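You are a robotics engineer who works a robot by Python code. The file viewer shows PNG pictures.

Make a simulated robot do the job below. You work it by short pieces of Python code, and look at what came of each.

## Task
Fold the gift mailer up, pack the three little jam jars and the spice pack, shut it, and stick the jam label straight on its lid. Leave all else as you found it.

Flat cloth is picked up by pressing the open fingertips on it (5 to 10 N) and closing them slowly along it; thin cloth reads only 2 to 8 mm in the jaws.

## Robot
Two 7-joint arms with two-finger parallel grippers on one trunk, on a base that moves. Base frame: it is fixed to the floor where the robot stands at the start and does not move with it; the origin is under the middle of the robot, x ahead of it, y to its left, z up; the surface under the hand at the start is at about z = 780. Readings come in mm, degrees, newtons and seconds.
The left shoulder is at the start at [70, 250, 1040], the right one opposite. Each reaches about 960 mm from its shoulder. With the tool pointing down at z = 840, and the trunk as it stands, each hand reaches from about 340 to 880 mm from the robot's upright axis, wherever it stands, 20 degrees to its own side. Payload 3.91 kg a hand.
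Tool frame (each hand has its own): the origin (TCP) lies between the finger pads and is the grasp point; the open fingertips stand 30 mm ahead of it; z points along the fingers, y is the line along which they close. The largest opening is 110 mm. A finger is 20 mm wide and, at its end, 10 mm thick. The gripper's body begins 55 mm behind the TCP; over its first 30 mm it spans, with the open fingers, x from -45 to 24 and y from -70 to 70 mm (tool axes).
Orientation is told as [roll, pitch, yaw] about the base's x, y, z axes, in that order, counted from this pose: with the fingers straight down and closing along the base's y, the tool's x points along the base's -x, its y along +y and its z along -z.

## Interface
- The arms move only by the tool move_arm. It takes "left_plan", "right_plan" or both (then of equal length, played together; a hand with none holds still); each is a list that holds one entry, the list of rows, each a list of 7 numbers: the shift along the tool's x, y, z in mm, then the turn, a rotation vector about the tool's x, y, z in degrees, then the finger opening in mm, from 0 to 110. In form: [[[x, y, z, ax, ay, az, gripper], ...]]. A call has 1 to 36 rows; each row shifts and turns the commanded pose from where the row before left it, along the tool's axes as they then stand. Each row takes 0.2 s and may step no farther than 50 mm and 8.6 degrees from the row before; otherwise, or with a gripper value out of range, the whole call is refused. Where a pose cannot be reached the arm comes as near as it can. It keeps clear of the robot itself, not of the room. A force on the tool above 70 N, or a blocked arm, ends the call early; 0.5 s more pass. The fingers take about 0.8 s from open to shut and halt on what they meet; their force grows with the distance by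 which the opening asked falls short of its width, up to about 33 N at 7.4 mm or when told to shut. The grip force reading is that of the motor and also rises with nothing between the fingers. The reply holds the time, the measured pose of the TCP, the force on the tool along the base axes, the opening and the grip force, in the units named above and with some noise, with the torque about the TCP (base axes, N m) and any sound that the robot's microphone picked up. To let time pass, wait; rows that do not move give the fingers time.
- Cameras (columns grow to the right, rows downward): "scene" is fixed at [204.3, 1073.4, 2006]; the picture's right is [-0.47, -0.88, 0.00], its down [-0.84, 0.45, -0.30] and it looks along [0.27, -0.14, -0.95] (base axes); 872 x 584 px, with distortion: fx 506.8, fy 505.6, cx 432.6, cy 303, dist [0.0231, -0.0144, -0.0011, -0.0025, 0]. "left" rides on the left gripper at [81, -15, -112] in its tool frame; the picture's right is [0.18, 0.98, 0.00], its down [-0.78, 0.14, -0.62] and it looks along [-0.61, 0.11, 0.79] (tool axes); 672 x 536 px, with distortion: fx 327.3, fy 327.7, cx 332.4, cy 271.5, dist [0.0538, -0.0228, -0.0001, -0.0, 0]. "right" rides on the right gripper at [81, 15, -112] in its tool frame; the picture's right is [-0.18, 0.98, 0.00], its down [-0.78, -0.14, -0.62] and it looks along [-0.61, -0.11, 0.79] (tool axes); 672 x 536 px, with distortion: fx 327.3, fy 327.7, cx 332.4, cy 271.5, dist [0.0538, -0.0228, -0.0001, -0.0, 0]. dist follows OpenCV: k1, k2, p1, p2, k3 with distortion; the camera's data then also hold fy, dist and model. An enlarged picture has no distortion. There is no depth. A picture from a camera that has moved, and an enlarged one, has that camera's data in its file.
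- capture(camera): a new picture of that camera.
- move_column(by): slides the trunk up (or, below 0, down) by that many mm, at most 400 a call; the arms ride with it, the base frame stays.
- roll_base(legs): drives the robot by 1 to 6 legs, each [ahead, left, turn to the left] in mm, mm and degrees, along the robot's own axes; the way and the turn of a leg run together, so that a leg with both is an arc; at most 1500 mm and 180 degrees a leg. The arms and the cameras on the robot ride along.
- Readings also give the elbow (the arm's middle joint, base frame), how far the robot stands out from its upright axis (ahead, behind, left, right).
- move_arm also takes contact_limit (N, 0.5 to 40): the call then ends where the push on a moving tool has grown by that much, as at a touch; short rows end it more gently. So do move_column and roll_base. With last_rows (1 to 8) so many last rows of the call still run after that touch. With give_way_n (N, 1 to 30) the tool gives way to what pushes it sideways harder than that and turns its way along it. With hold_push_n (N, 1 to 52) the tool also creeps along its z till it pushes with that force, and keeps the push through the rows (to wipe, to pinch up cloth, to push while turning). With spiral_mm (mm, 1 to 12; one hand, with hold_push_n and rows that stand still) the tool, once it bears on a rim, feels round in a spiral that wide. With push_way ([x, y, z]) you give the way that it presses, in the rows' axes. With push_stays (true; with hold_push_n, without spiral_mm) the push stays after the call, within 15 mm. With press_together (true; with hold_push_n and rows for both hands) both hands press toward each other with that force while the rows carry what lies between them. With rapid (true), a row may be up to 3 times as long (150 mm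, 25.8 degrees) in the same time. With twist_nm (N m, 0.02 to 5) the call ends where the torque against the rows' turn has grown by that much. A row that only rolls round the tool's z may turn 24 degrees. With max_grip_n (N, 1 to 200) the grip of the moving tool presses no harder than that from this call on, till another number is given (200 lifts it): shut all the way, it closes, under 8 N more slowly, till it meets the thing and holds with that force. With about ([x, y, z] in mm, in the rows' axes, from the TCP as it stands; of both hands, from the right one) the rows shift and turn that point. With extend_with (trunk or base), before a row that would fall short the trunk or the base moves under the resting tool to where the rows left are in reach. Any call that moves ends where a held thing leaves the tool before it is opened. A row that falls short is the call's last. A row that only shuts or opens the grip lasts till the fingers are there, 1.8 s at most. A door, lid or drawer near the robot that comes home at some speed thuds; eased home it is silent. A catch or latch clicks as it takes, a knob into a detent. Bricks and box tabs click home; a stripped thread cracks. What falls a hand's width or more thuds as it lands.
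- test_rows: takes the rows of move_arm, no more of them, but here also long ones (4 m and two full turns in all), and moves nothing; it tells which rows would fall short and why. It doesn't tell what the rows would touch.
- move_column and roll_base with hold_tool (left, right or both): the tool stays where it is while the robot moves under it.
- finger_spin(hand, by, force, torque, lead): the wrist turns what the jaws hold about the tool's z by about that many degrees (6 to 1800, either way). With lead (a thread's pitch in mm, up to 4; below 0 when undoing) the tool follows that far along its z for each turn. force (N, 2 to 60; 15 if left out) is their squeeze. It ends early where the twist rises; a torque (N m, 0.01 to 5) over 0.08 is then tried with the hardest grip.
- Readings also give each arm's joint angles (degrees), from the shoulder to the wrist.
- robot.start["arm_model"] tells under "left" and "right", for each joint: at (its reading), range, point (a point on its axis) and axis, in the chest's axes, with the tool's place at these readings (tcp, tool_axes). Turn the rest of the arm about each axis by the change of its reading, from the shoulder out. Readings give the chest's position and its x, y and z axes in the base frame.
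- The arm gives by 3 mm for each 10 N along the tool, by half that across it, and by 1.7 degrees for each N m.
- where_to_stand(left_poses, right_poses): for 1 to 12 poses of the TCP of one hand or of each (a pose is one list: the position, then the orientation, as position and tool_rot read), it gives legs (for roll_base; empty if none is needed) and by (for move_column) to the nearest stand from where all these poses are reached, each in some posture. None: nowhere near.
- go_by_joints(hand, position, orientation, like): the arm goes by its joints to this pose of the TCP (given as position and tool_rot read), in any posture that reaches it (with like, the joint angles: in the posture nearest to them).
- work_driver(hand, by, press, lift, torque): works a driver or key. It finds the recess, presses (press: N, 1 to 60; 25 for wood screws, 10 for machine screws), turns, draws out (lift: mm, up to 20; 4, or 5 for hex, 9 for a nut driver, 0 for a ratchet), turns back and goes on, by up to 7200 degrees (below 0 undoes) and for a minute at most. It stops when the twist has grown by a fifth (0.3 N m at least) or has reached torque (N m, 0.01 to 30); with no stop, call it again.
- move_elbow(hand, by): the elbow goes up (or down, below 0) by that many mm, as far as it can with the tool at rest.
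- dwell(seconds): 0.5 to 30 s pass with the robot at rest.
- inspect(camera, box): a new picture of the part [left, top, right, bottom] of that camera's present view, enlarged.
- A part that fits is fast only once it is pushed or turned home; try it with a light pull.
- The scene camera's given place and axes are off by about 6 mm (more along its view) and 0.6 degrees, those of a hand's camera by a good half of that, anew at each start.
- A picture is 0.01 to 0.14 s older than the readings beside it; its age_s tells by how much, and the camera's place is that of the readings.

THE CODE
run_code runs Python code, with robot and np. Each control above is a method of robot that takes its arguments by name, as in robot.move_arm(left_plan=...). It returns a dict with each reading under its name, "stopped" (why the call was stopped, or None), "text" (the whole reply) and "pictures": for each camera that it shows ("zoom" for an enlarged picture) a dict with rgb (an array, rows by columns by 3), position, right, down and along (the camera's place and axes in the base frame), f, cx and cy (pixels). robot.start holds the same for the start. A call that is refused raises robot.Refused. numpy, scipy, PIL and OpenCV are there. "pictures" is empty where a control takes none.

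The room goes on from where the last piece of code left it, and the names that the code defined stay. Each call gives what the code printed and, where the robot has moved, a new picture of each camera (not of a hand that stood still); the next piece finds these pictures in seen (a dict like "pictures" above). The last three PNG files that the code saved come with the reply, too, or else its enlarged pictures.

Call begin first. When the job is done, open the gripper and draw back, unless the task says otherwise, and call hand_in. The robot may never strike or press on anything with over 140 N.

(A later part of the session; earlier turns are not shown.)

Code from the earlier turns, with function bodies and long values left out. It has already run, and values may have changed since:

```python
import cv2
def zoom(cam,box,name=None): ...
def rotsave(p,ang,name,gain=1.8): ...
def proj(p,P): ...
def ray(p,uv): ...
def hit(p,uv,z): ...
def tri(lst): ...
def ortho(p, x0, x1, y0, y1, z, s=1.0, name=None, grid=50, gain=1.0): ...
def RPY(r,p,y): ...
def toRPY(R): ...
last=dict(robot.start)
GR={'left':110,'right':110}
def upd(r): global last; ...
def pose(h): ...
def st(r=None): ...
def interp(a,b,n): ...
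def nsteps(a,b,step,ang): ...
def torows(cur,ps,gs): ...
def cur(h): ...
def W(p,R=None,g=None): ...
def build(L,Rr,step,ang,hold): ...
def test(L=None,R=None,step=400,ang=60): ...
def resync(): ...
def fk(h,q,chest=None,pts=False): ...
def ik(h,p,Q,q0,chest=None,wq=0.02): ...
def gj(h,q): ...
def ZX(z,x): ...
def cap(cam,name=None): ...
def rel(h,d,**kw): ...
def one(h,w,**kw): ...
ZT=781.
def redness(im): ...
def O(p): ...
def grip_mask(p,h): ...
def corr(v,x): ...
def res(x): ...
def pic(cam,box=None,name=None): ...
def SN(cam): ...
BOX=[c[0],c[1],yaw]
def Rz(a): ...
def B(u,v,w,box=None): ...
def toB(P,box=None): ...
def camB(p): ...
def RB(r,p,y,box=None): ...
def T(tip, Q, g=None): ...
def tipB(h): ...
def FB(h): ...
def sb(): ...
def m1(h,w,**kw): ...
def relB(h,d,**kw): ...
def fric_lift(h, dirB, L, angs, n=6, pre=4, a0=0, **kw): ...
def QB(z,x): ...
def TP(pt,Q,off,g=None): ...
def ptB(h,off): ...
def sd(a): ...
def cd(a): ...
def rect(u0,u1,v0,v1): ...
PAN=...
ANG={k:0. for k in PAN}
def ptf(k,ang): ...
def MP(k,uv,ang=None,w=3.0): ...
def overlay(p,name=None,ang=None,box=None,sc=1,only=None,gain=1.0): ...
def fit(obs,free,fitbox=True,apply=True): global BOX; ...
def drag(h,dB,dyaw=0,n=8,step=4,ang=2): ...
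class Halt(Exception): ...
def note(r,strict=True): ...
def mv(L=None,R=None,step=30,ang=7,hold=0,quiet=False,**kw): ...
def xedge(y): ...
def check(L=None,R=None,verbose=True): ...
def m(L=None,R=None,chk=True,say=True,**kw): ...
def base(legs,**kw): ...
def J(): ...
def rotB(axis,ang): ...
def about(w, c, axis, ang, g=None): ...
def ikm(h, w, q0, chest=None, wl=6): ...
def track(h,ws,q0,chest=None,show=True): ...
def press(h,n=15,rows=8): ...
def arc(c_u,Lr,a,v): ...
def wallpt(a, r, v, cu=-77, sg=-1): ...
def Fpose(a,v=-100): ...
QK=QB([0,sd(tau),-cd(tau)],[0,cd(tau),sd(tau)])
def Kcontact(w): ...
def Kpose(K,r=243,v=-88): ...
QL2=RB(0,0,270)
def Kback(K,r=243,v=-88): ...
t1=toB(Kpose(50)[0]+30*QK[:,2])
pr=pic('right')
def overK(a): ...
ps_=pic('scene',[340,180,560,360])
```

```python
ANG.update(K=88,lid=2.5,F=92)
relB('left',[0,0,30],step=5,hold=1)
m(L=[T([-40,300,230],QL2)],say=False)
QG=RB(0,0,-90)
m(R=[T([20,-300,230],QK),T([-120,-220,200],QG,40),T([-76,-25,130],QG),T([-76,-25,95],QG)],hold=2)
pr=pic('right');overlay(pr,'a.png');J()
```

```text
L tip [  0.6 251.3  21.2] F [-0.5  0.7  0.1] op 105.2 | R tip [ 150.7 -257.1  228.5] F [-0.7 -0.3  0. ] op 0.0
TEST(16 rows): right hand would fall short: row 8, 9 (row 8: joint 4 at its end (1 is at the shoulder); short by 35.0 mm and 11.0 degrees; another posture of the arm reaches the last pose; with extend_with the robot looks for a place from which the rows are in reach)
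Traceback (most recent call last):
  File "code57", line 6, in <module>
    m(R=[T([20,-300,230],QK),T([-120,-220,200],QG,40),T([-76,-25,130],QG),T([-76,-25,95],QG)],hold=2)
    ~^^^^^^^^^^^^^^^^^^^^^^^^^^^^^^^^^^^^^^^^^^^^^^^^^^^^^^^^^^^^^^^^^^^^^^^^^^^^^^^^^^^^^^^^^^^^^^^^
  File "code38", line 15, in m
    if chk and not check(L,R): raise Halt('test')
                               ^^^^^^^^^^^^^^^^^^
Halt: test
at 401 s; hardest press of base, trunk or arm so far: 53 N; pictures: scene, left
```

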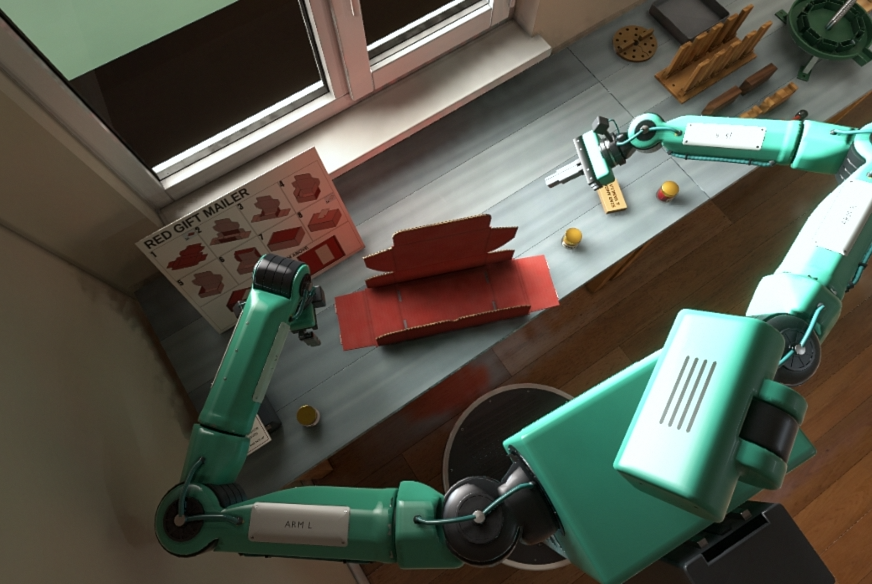

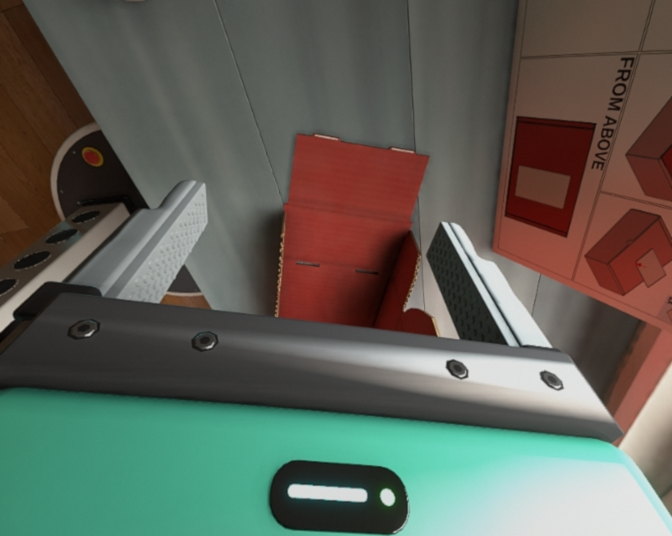

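```python
print(last['stands out']);J()
m(R=[T([100,-330,250],QK)],say=False)
base([[-115,-25,5]])
m(R=[T([-120,-220,200],QG,40),T([-76,-25,130],QG),T([-76,-25,95],QG)],hold=2)
pr=pic('right');overlay(pr,'a.png');J()
```

```text
[615.0, 290.0, 672.0, 696.0]
L [77.4, 62.0, -77.3, 108.3, -95.3, 93.6, 118.1] [304.0, 1396.5, 1203.1] 
R [103.2, 68.3, -122.3, 108.3, -35.0, 32.9, -73.2] [277.4, 187.9, 1267.9] chest [46.0, 797.8, 1241.6]
[-73.6, 767.1, 6.0] [614.0, 290.0, 671.0, 720.0] None
  L tip [-185.2  274.2  217.1] F [-0.3 -0.2  0.4] op 105.2 | R tip [-74.6 -23.1  94.6] F [ 0.4  0.6 -0.5] op 40.0
L [77.3, 62.1, -77.4, 108.5, -95.4, 93.5, 118.2] [136.3, 1383.4, 1201.7] 
R [94.9, 8.8, -118.3, 92.4, -85.8, 62.4, 13.2] [421.9, 520.8, 1270.1] chest [-66.7, 768.1, 1242.8]
at 409 s; hardest press of base, trunk or arm so far: 53 N; pictures: scene, right, left, a.png
```

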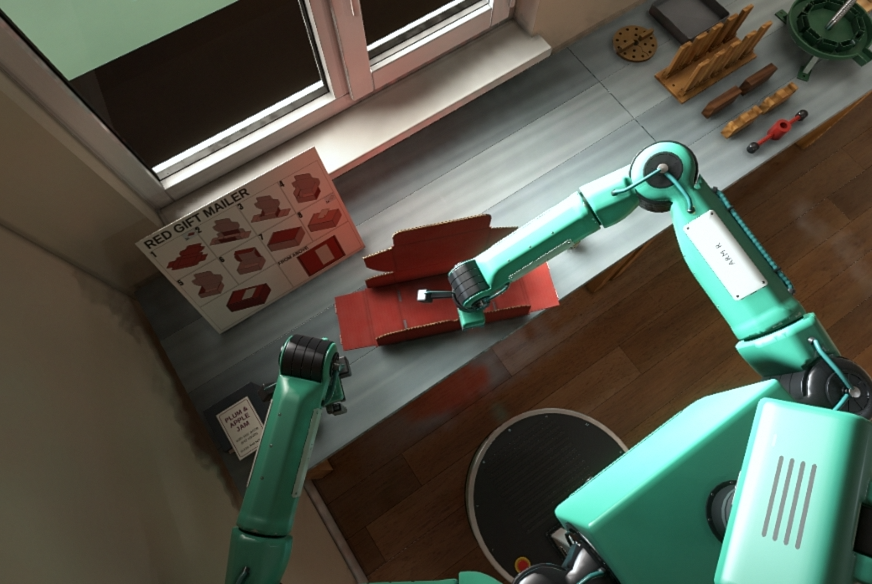

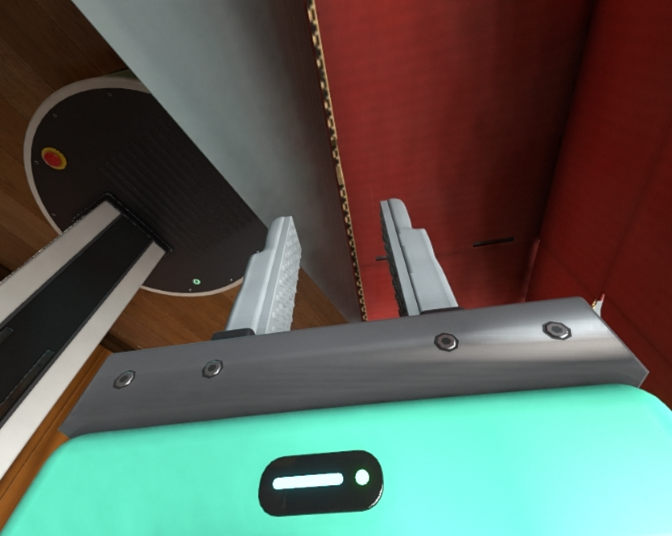

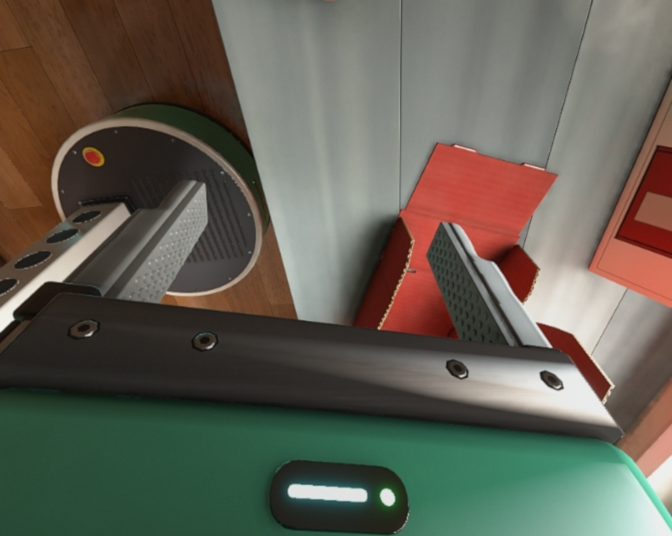

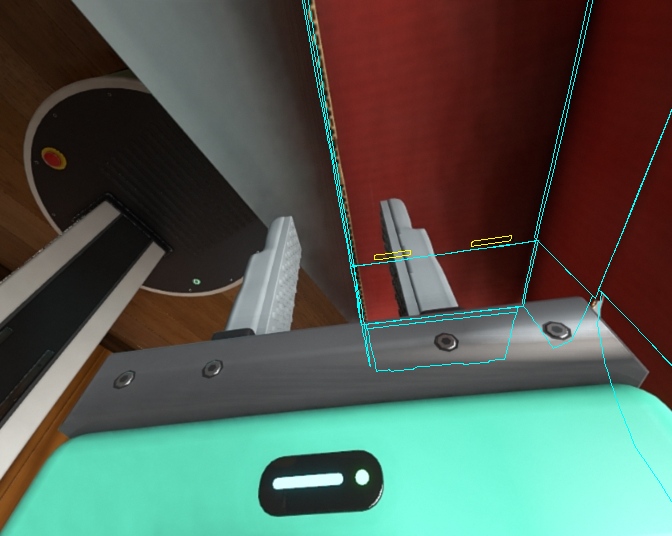

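```python
m(R=[T([-76,-25,15],QG)],step=12)
def grip(h,g,n=None,hold=5):
    kw={} if n is None else {'max_grip_n':n}
    r=m1(h,[W(None,None,g)],hold=hold,chk=False,**kw); print('  grip',last[h+'_opening'],last[h+'_grip_force']); return r
grip('right',0,15)
def carry_box(h,new,dz=0,step=10,ang=2):
    global BOX
    p,Q=cur(h); loc=toB(p); Ql=Rz(BOX[2]).T@Q
    ws=[]
    for s in np.linspace(0,1,6)[1:]:
        b=list(np.array(BOX)*(1-s)+np.array(new)*s); ws.append(W(B(*(loc+[0,0,dz]),box=b),Rz(b[2])@Ql))
    m1(h,ws,step=step,ang=ang,hold=2); BOX=list(new)
carry_box('right',[437,830,6])
grip('right',40)
relB('right',[0,0,110],step=20,hold=1)
pr=pic('right');overlay(pr,'a.png');
```

```text
L tip [-184.9  274.2  217.2] F [ 0.  -0.5 -0.1] op 105.2 | R tip [-74.3 -23.   13.1] F [-0.4  0.1  0.1] op 40.0
  L tip [-185.1  274.1  217.1] F [0.1 0.  0.7] op 105.2 | R tip [-74.5 -23.3  13.6] F [ 0.7 -0.2 -0.4] op 2.3
  grip 2.3 17.1
  L tip [-185.1  274.   217.2] F [-0.7 -0.1 -0.8] op 105.2 | R tip [-153.2 -101.3   14.5] F [-0.4 -0.   0.4] op 2.3
  L tip [ 37.1 334.6 217.1] F [-0.3  0.7  0. ] op 105.2 | R tip [-74.5 -25.6  14. ] F [-0.1 -0.2  0.9] op 39.6
  grip 39.6 0.0
  L tip [ 37.1 334.7 217.5] F [0.4 0.1 0. ] op 105.2 | R tip [-74.9 -26.  126. ] F [ 0.4 -0.3  0.2] op 39.6
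at 421 s; hardest press of base, trunk or arm so far: 53 N; pictures: scene, right, a.png
```

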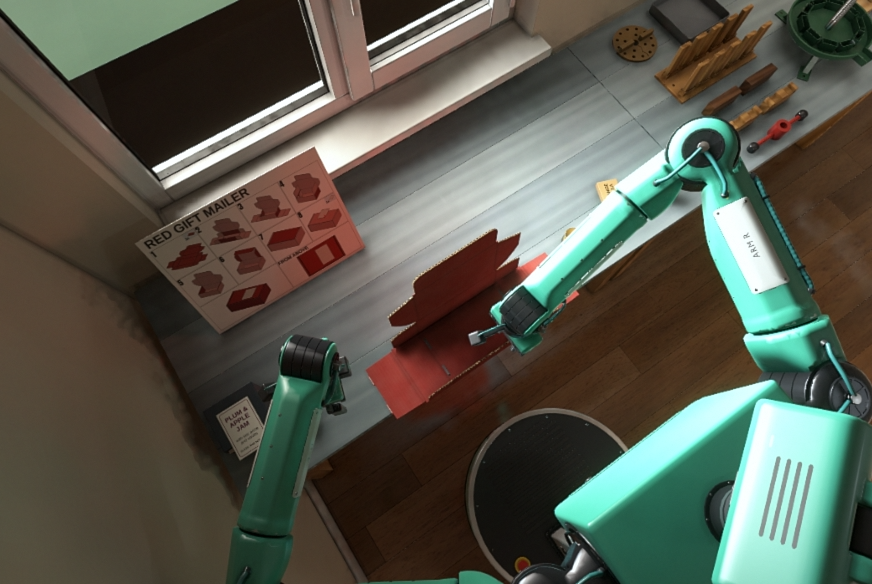

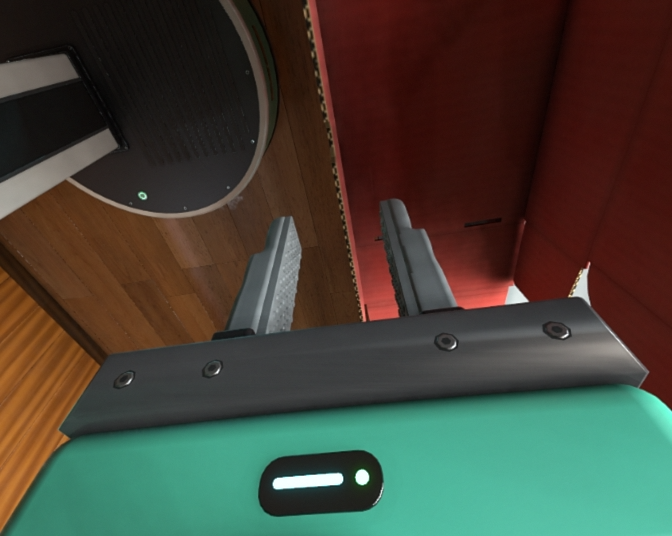

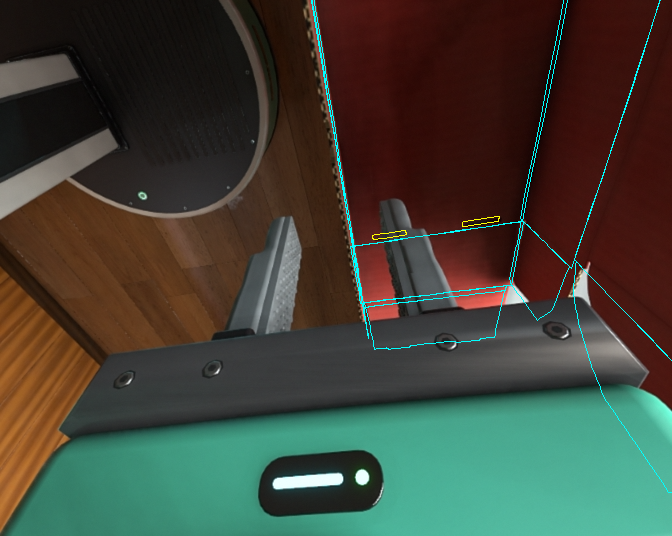

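```python
m(R=[T([-70,-250,170],RB(0,0,-45),0)],say=False)
QL0=RB(0,0,0)
m(L=[T([-30,260,220],RB(0,0,180),80),T([-60,200,200],RB(0,0,90)),T([-60,150,180],QL0)],say=False)
ps_=pic('scene',[350,210,600,430]);overlay(ps_,'b.png');J()
```

```text
L [78.8, 45.5, -87.4, 125.2, -99.8, 90.1, -100.3] [235.0, 1321.0, 1188.5] 
R [108.8, 52.1, -125.1, 127.1, -92.9, 67.3, -63.2] [300.0, 243.3, 1316.4] chest [-67.0, 766.1, 1244.0]
at 432 s; hardest press of base, trunk or arm so far: 53 N; pictures: scene, right, left, b.png
```

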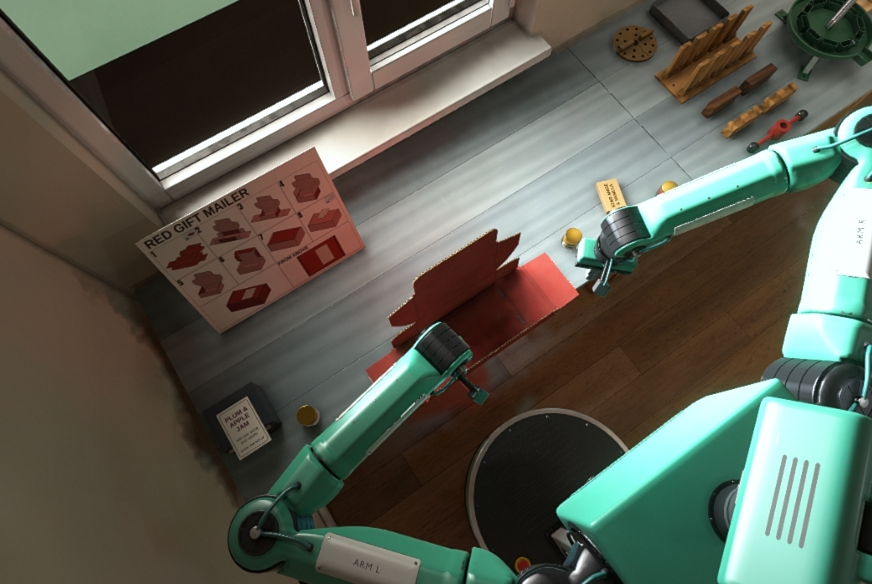

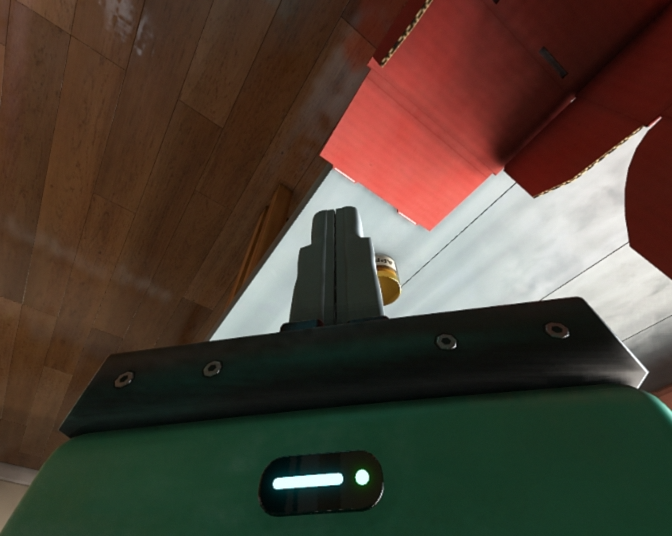

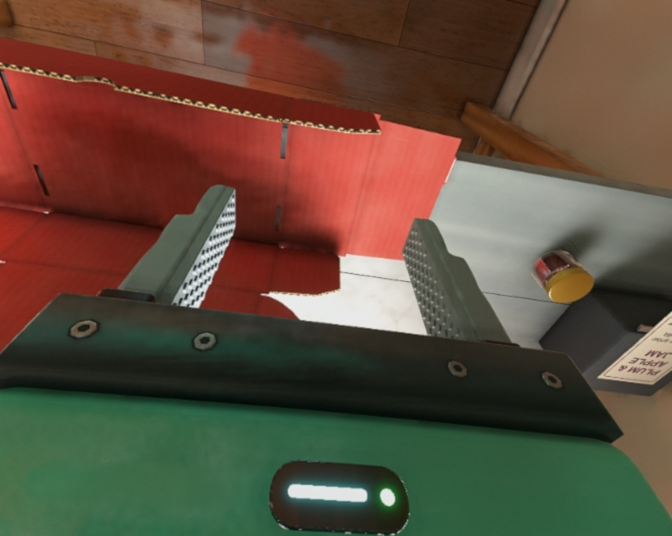

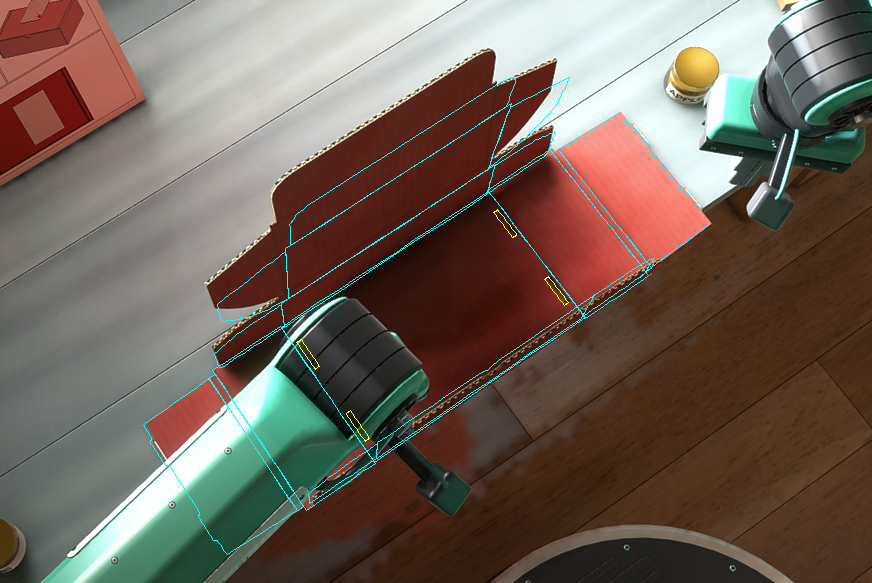

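```python
fit([(ps_,'dl',(273,177.5),(207,286)),(ps_,'dr',(273,-177.5),(556,60)),(ps_,'eKr',(134,-192),(553,127)),(ps_,'eKl',(134,192),(214,349)),(ps_,'Ir',(71,-279),(622,113)),(ps_,'Ir',(-71,-279),(710,223)),(ps_,'Il',(71,279),(144,425)),
 (SN('left'),'eFl',(-135,192),(380,132)),(SN('left'),'F',(-153,11),(116,88)),(SN('left'),'Il',(-71,279),(461,139)),(SN('right'),'Ir',(-71,-279),(320,155)),(SN('right'),'Ir',(71,-279),(431,230))],['K','lid','F'])
def boxpts(x0,x1,y0,y1,z0,z1,s):
    X=np.linspace(x0,x1,max(2,int((x1-x0)/s)+1));Y=np.linspace(y0,y1,max(2,int((y1-y0)/s)+1));Z=np.linspace(z0,z1,max(2,int((z1-z0)/s)+1))
    P=np.array(np.meshgrid(X,Y,Z,indexing='ij')).reshape(3,-1).T
    return P[(P[:,0]==x0)|(P[:,0]==x1)|(P[:,1]==y0)|(P[:,1]==y1)|(P[:,2]==z0)|(P[:,2]==z1)]
_f=np.vstack([boxpts(-10,10,0,10,5,30,2.5),boxpts(-11,11,0,15,-55,5,3)])
_cyl=np.array([[r*cd(a),r*sd(a),z] for z,r in [(z,42) for z in range(-150,-109,10)]+[(z,52) for z in range(-230,-139,10)] for a in range(0,360,15)])
def gparts(h,g):
    sy=15 if h=='right' else -15
    return {'f+':_f+[0,g/2,0],'f-':(_f+[0,g/2,0])*[1,-1,1],'body':np.vstack([boxpts(-24,24,-72,72,-110,-55,5),boxpts(-46,-24,-24,24,-110,-58,5)]),'wrist':_cyl,'cam':np.vstack([boxpts(68,115,sy-20,sy+20,-150,-105,6),boxpts(40,80,sy-6,sy+6,-145,-130,6)])}
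DT={}
for k,v in PAN.items():
    im=np.full((1800,1600),255,np.uint8); cv2.fillPoly(im,[np.array([[(q[1]+400)*2,(q[0]+350)*2] for q in v[3]]).round().astype(np.int32)],0)
    DT[k]=cv2.distanceTransform(im,cv2.DIST_L2,5)/2
def local(k,P,ang):
    R,t=ptf(k,ang); L=(P-t)@R
    d=DT[k][np.clip(((L[:,0]+350)*2).round().astype(int),0,1799),np.clip(((L[:,1]+400)*2).round().astype(int),0,1599)]
    return L,d
def gB(h,w):
    g=w[2] if w[2] is not None else GR[h]; Rb=Rz(BOX[2]); o=np.array([BOX[0],BOX[1],ZT])
    return {n:(P@w[1].T+w[0]-o)@Rb for n,P in gparts(h,g).items()}
def clear(h,w,ang=None,lim=8,skip=()):
    ang=ang or ANG; out=[]
    for n,P in gB(h,w).items():
        for k in PAN:
            if k in skip: continue
            L,d=local(k,P,ang); dist=np.hypot(d,np.maximum(np.abs(L[:,2]-1.5)-1.5,0)).min()
            if dist<lim: out.append('%s/%s %.0f'%(n,k,dist))
        Pw=P@Rz(BOX[2]).T+[BOX[0],BOX[1],0]; on=Pw[:,0]>xedge(Pw[:,1])-3
        if on.any() and P[on,2].min()<lim: out.append('%s/table %.0f'%(n,P[on,2].min()))
    return out
def A(**kw):
    a=dict(ANG);a.update(kw);return a
def pushpose(h,k,ang,uv,Q,g=0,side=-1,parts=('f+','f-'),off=(0,0,30)):
    # tool point `off` over flat point uv of panel k, then shifted along the normal till the fingers just touch the outer (-1) or inner (+1) face
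    R,t=ptf(k,ang); n=R[:,2]*side; c=MP(k,uv,ang,w=0 if side<0 else 3)
    w=TP(c+n*12,Q,off,g)
    for it in range(2):
        G=gB(h,w); P=np.vstack([G[x] for x in parts]); L,d=local(k,P,ang); ins=d<0.5
        gap=(-L[ins,2]).min() if side<0 else (L[ins,2]-3).min()
        w=W(w[0]-Rz(BOX[2])@n*gap,Q,g)
    return w
def tipof(w): return toB(w[0]+30*w[1][:,2])
def earQ(sg,fb,b):
    # sg: +1 left, -1 right; fb: -1 front, +1 back
    if fb<0: return RB(-sg*25,0,0)
    s=np.clip((b-35)/55,0,1)
    return RB(-sg*(50-30*s),-25*s,0)
for fb,k in ((-1,'eFr'),(1,'eKr')):
    for b in (-8,0,20,40,60,80,100,120,138):
        a=A(**{k:b}); a['eFr']=a['eFr'] if k=='eFr' else 88
        w=pushpose('right',k,a,(fb*100,-175),earQ(-1,fb,b)); print(k,b,tipof(w),clear('right',w,a,skip=[k]))
```

```text
box [437.6 829.    6.1] {'K': 84.0, 'lid': 0.3, 'F': 89.1} res [0.9 0.6 0.6 1.4 3.2 0.5 0.5 0.9 0.8 1.3 1.9 3.8]
eFr -8 [-100.4 -172.3   24.1] []
eFr 0 [ -90.5 -175.    24.3] []
eFr 20 [ -71.4 -176.4   24.6] []
eFr 40 [ -52.9 -171.6   24.9] []
eFr 60 [ -36.1 -159.5   25.1] []
eFr 80 [ -24.3 -140.7   25.3] []
eFr 100 [ -20.1 -121.2   25.4] []
eFr 120 [ -21.7 -103.4   25.4] []
eFr 138 [-28.8 -87.4  25.2] []
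eKr -8 [ 105.4 -171.9   21.7] []
eKr 0 [  95.2 -175.    22.7] []
eKr 20 [  73.2 -176.3   25. ] []
eKr 40 [  54.4 -171.1   27. ] []
eKr 60 [  38.2 -159.2   28.7] []
eKr 80 [  26.7 -140.8   29.9] []
eKr 100 [  22.5 -121.    30.3] ['f+/eFr 1']
eKr 120 [  24.7 -102.3   30.1] ['f+/eFr 4', 'f-/eFr 3']
eKr 138 [ 32.6 -86.   29.3] []
at 432 s; hardest press of base, trunk or arm so far: 53 N; pictures: none, as the robot has not moved
```

```python
def hold_floor(h,v,u=0,n=20,g=80,Q=None):
    Q=RB(0,0,0) if Q is None else Q
    m1(h,[T([u-20,v,130],Q,g),T([u,v,90],Q),T([u,v,9],Q)],step=20,say=False); press(h,n)
hold_floor('left',60)
def ear_path(h,sg,fb,b1,b0=-10):
    k='e'+('F' if fb<0 else 'K')+('l' if sg>0 else 'r'); ws=[]
    for b in list(np.arange(b0,b1-3,10))+[b1]:
        a=A(**{k:b}); w=pushpose(h,k,a,(fb*100,sg*175),earQ(sg,fb,b)); c=clear(h,w,a,lim=5,skip=[k])
        if c: print('  near',b,c)
        ws.append((b,w))
    return k,ws
k,ws=ear_path('right',-1,1,136)
t0=tipof(ws[0][1]);Q0=ws[0][1][1]
pre=[T([0,-290,160],Q0,0),T([t0[0]+5,-250,100],Q0),T(t0+[5,-20,15],Q0),ws[0][1]]
print([clear('right',w) for w in pre], check(R=pre+[w for b,w in ws]))
m(R=pre,step=20)
m(R=[w for b,w in ws if b<=90],step=8,hold=2)
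pic('scene',[430,220,600,350],'a.png')
m(R=[w for b,w in ws if b>90],step=8,hold=3)
pic('scene',[430,220,600,350],'b.png')
m(R=[w for b,w in ws[::-1] if b>=60],step=10,hold=2)
```

```text
L tip [-0.  58.6  1.7] F [-4.1  3.1 22. ] op 79.5 | R tip [ -66.7 -249.   170. ] F [-0.1  0.4 -0.2] op 0.0
[[], [], [], []] True
  L tip [-0.  58.5  1.7] F [-1.7  2.  20.8] op 79.5 | R tip [ 107.6 -171.8   20.5] F [ 0.2 -0.2  0.8] op 0.0
  L tip [ 0.1 58.4  1.7] F [-0.8  2.6 20.1] op 79.5 | R tip [  25.1 -131.4   29.1] F [ 1.1 -1.2 -0.4] op 0.0
  L tip [ 0.1 58.4  1.7] F [-1.   1.5 20.3] op 79.5 | R tip [ 32.6 -87.6  29. ] F [ 0.7 -2.1  1.7] op 0.0
  L tip [ 0.1 58.4  1.7] F [-1.   2.1 20.2] op 79.5 | R tip [  38.9 -159.7   27.4] F [-0.5 -0.   0.1] op 0.0
at 454 s; hardest press of base, trunk or arm so far: 53 N; pictures: scene, right, left, a.png, b.png
```

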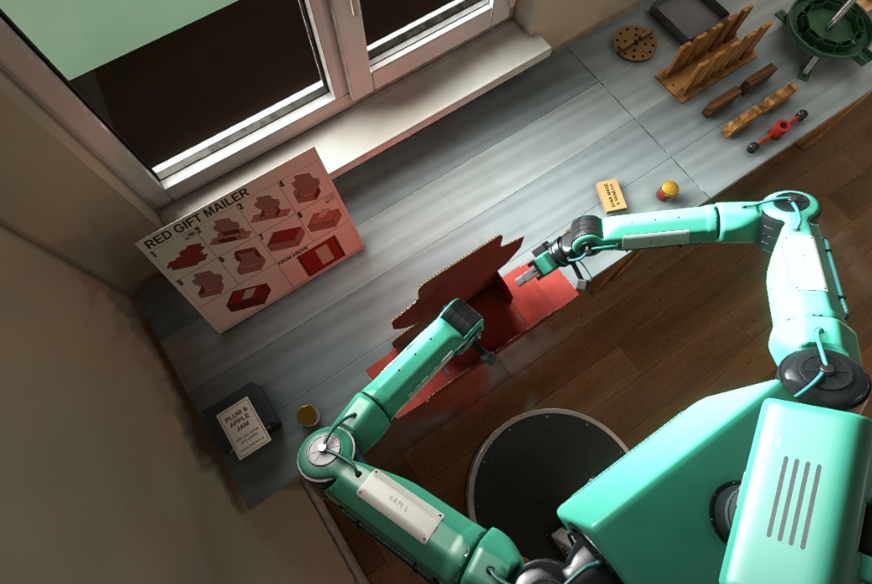

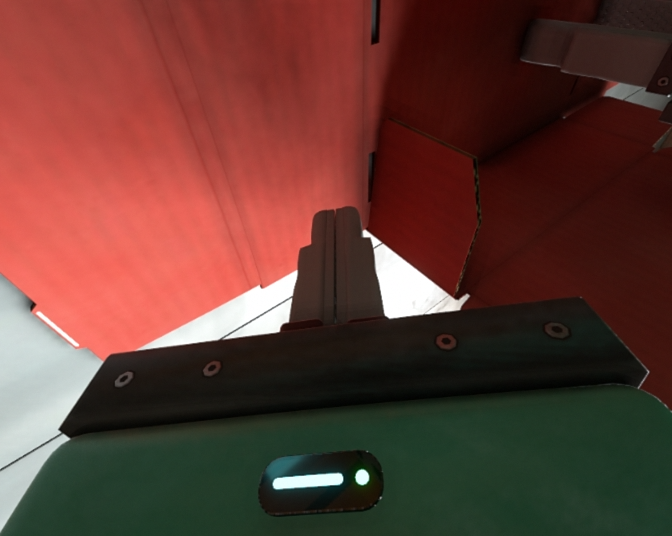

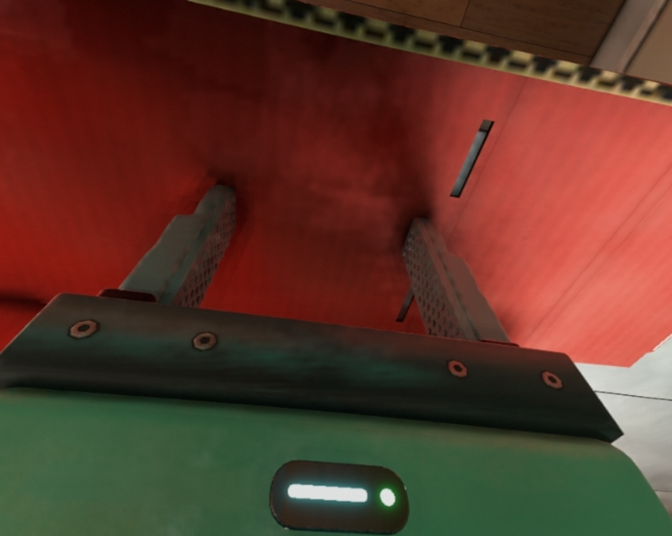

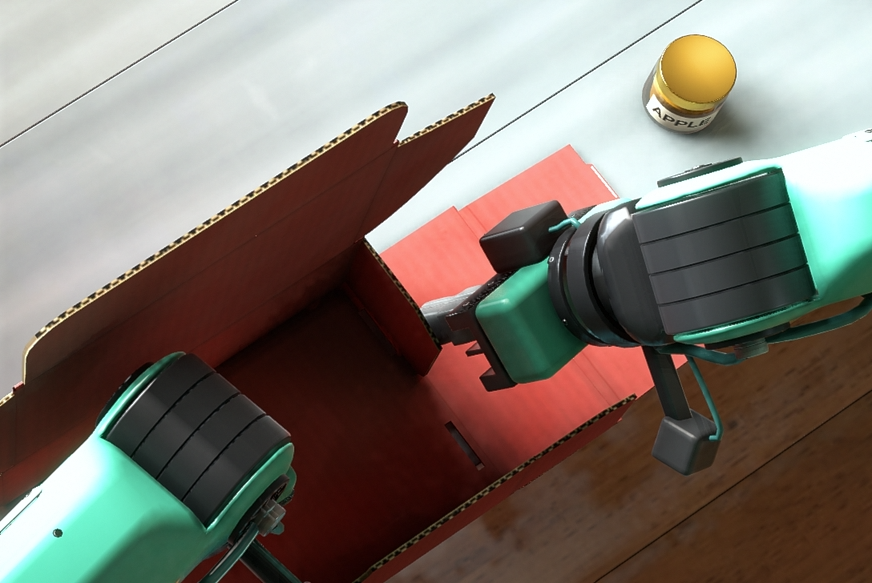

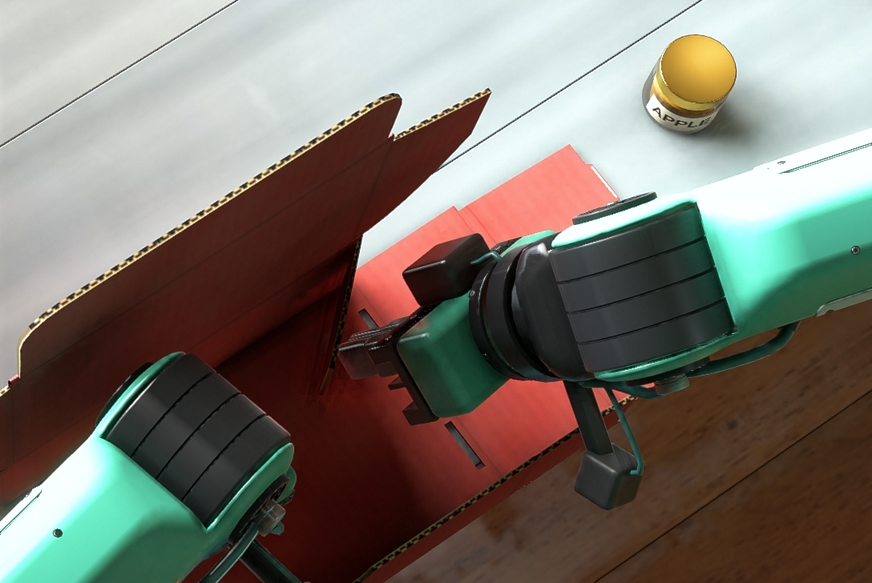

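```python
ANG.update(eKr=100,K=88)
pr=SN('right')
fit([(pr,'eKr',(134,-192),(476,159)),(pr,'eKr',(84,-192),(389,117)),(pr,'eKr',(150,-119),(460,296))],['K','eKr'],fitbox=False)
k,ws=ear_path('right',-1,-1,124)
t0=tipof(ws[0][1]);Q0=ws[0][1][1]
pre=[T([20,-225,60],ws[0][1][1]),T([-50,-230,70],Q0),T([t0[0]-5,-225,50],Q0),T(t0+[-5,-10,5],Q0),ws[0][1]]
print([clear('right',w) for w in pre], check(R=pre+[w for b,w in ws]))
m(R=pre,step=20)
m(R=[w for b,w in ws],step=8,hold=3)
m(R=[w for b,w in ws[::-1] if b>=60],step=10,hold=2)
m(R=[T([-20,-190,120],Q0)],hold=1)
ANG['eFr']=90
pr=pic('right');overlay(pr,'a.png',sc=2);
```

```text
box [437.6 829.    6.1] {'K': 85.3, 'eKr': 93.3} res [1.  0.8 5.1]
[[], [], [], [], []] True
  L tip [ 0.1 58.4  1.7] F [-1.7  2.9 20. ] op 79.5 | R tip [-103.3 -171.3   22.5] F [0.6 0.1 0.2] op 0.0
  L tip [ 0.8 58.2  1.8] F [ 1.1  2.  19.1] op 79.6 | R tip [-21.7 -99.6  24.5] F [ 0.3  0.1 -0.7] op 0.0
  L tip [ 0.8 58.2  1.8] F [ 0.8  1.3 19.5] op 79.6 | R tip [ -35.9 -160.2   23. ] F [-0.4  0.7  0.1] op 0.0
  L tip [ 0.9 58.1  1.8] F [ 1.2  1.8 20. ] op 79.6 | R tip [ -19.4 -189.8  119. ] F [-0.3  0.3  0.2] op 0.0
at 467 s; hardest press of base, trunk or arm so far: 53 N; pictures: scene, right, a.png
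```

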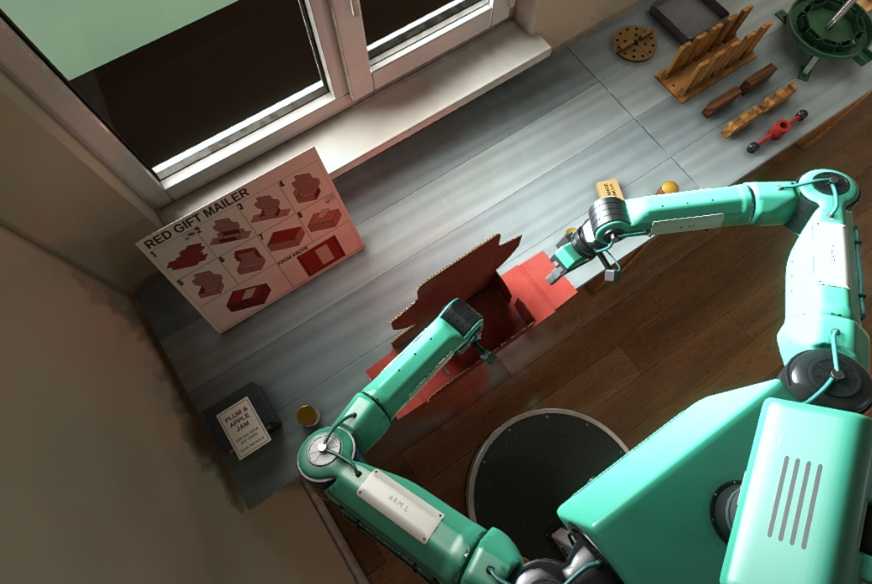

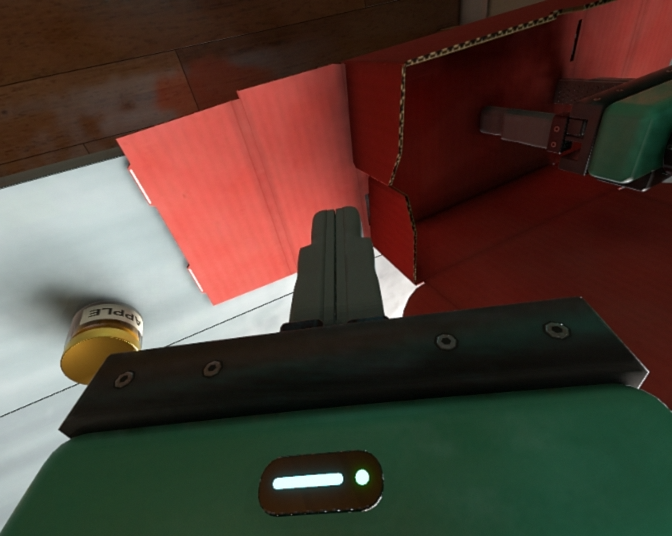

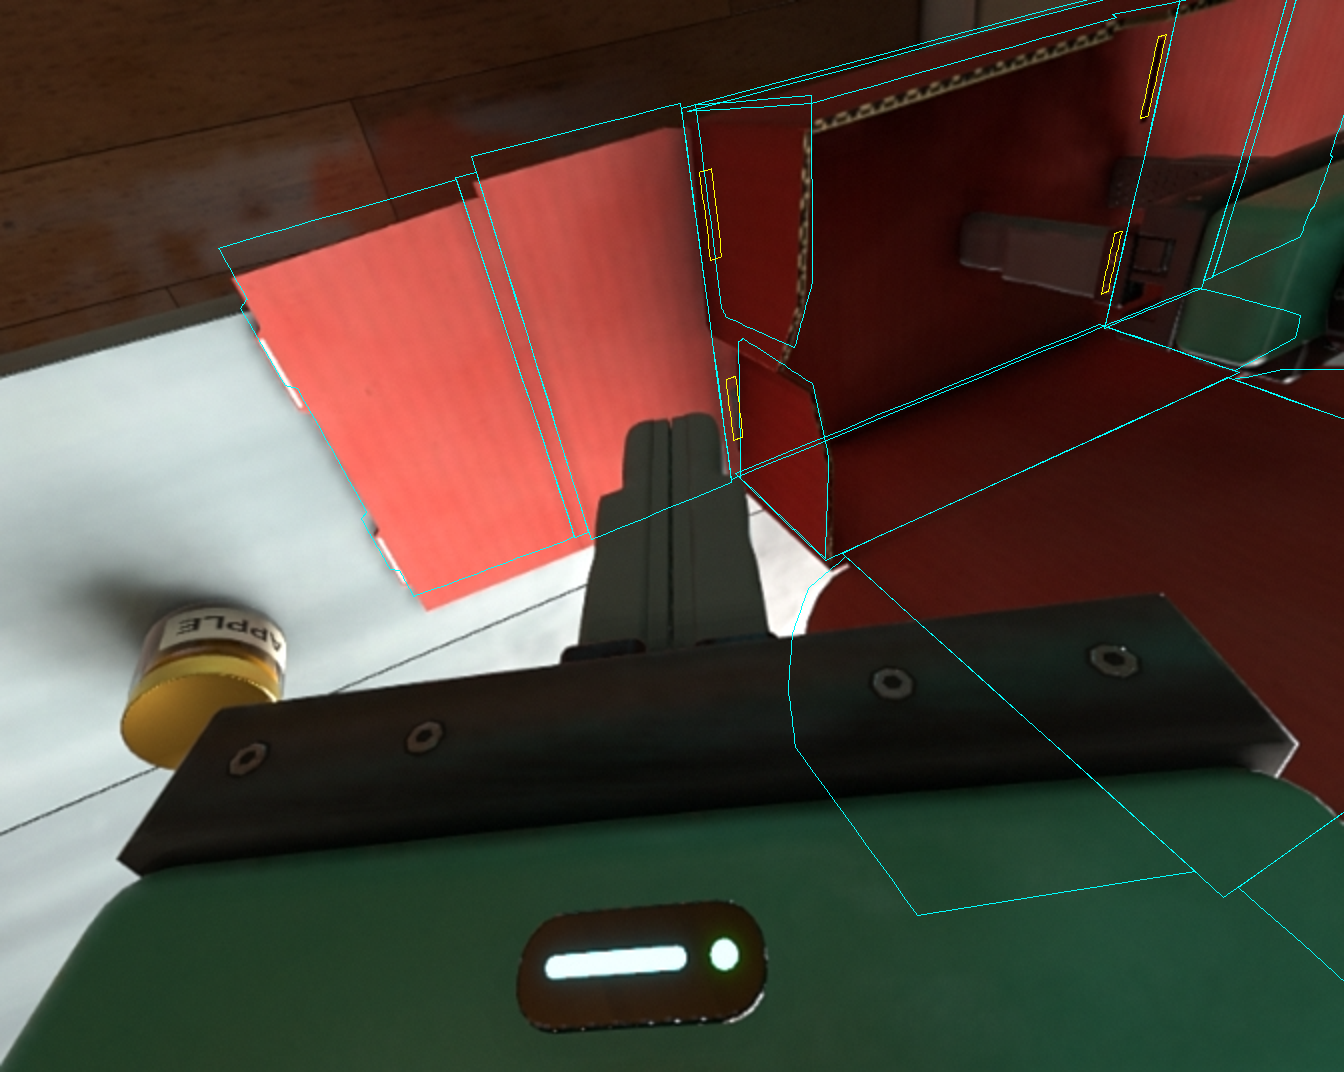

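```python
ps_=pic('scene',[350,210,600,430]);pl=pic('left')
overlay(ps_,'b.png');overlay(pl,'a.png')
fit([(pr,'Ir',(-71,-279),(233/2,277/2)),(pr,'Ir',(71,-279),(427/2,610/2)),(pr,'Sr',(-78.5,-198),(475/2,183/2)),(pr,'floor',(-41,115.5),(576,40)),(pr,'F',(-153,-119),(406,66)),(pr,'eFr',(-135,-192),(393,182)),(pr,'eKr',(134,-192),(408,195)),(pr,'K',(152.5,-119),(419,283))],['K','F','eFr','eKr'])
overlay(pr,'c.png',sc=2);
```

```text
box [440.5 830.7   7.3] {'K': 86.4, 'F': 89.7, 'eFr': 86.5, 'eKr': 94.1} res [0.6 0.8 1.  0.6 0.4 0.7 0.3 2.5]
at 467 s; hardest press of base, trunk or arm so far: 53 N; pictures: b.png, a.png, c.png
```

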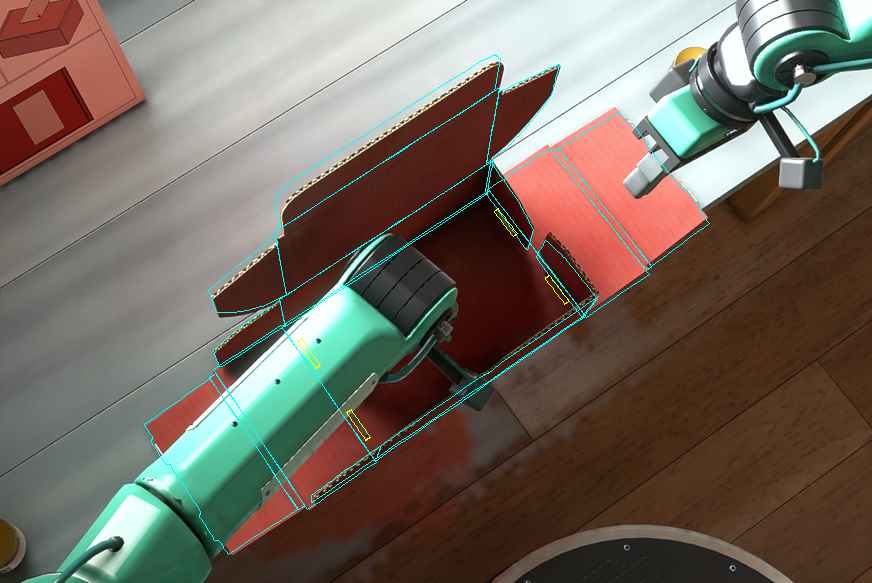

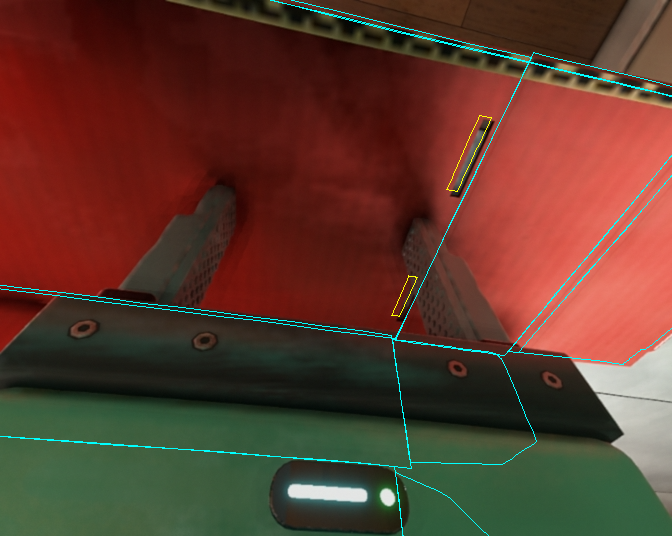

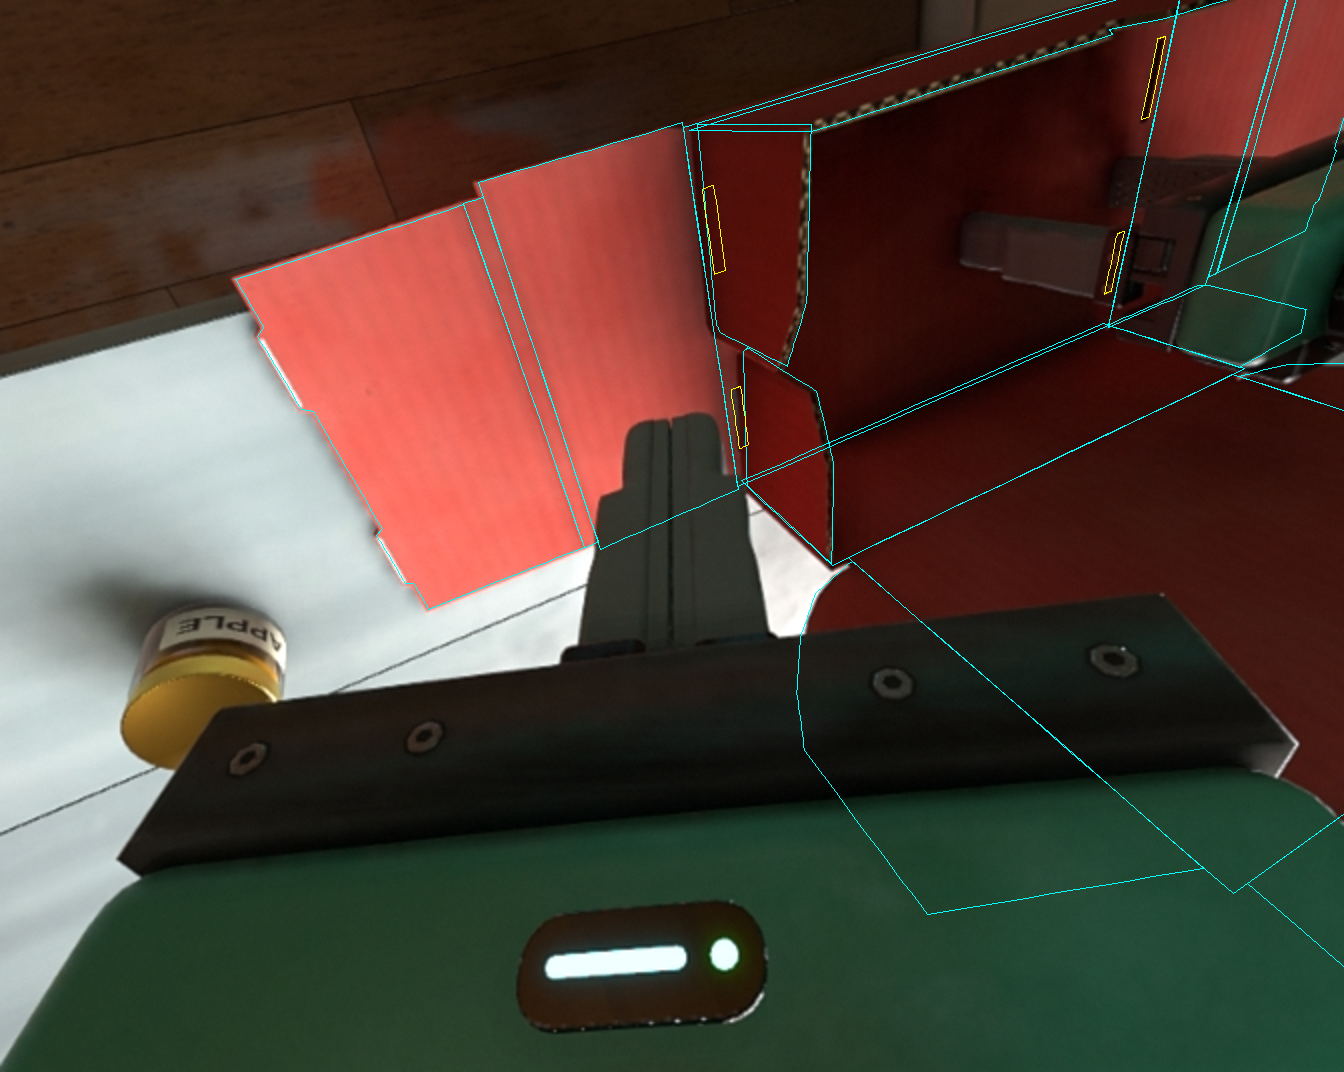

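```python
def unhold(h,up=120):
    relB(h,[0,0,15],step=4,hold=1,chk=False,say=False); relB(h,[-15,0,up-15],step=20,say=False)
unhold('left')
m(L=[T([-20,200,150],RB(-25,0,0),0)],say=False)
hold_floor('right',-48,g=74,n=25)
def fold_ear(h,sg,fb,b1):
    k,ws=ear_path(h,sg,fb,b1)
    t0=tipof(ws[0][1]);Q0=ws[0][1][1]
    if fb>0: pre=[T([0,sg*290,160],Q0,0),T([t0[0]+5,sg*250,100],Q0),T(t0+[5,sg*20,15],Q0),ws[0][1]]
    else: pre=[T([20,sg*225,60],Q0),T([-50,sg*230,70],Q0),T([t0[0]-5,sg*225,50],Q0),T(t0+[-5,sg*10,5],Q0),ws[0][1]]
    c=[clear(h,w) for w in pre]
    if any(c): print(c); raise Halt('near')
    allw=pre+[w for b,w in ws]
    if not (check(L=allw) if h=='left' else check(R=allw)): raise Halt('reach')
    m1(h,pre,step=20,say=False)
    m1(h,[w for b,w in ws],step=8,hold=3)
    m1(h,[w for b,w in ws[::-1] if b>=60],step=10,hold=2,say=False)
    ANG[k]=90
fold_ear('left',1,1,133); J()
```

```text
L tip [-19.8 203.  141.3] F [-0.1  0.1  1.1] op 0.2 | R tip [  0.9 -49.2   2. ] F [-4.1 -5.3 23.9] op 74.1
  L tip [27.3 92.5 18.5] F [0.6 0.3 0. ] op 0.2 | R tip [  1.1 -49.    2. ] F [-2.9 -3.6 24.8] op 74.1
L [45.8, 53.0, -73.2, 101.6, -96.9, 44.0, -146.1] [131.2, 1347.4, 1068.5] 
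R [68.9, 21.9, -99.5, 95.0, -111.8, 75.2, -103.9] [385.1, 428.3, 1103.7] chest [-69.4, 766.5, 1244.4]
at 493 s; hardest press of base, trunk or arm so far: 53 N; pictures: scene, right, left
```

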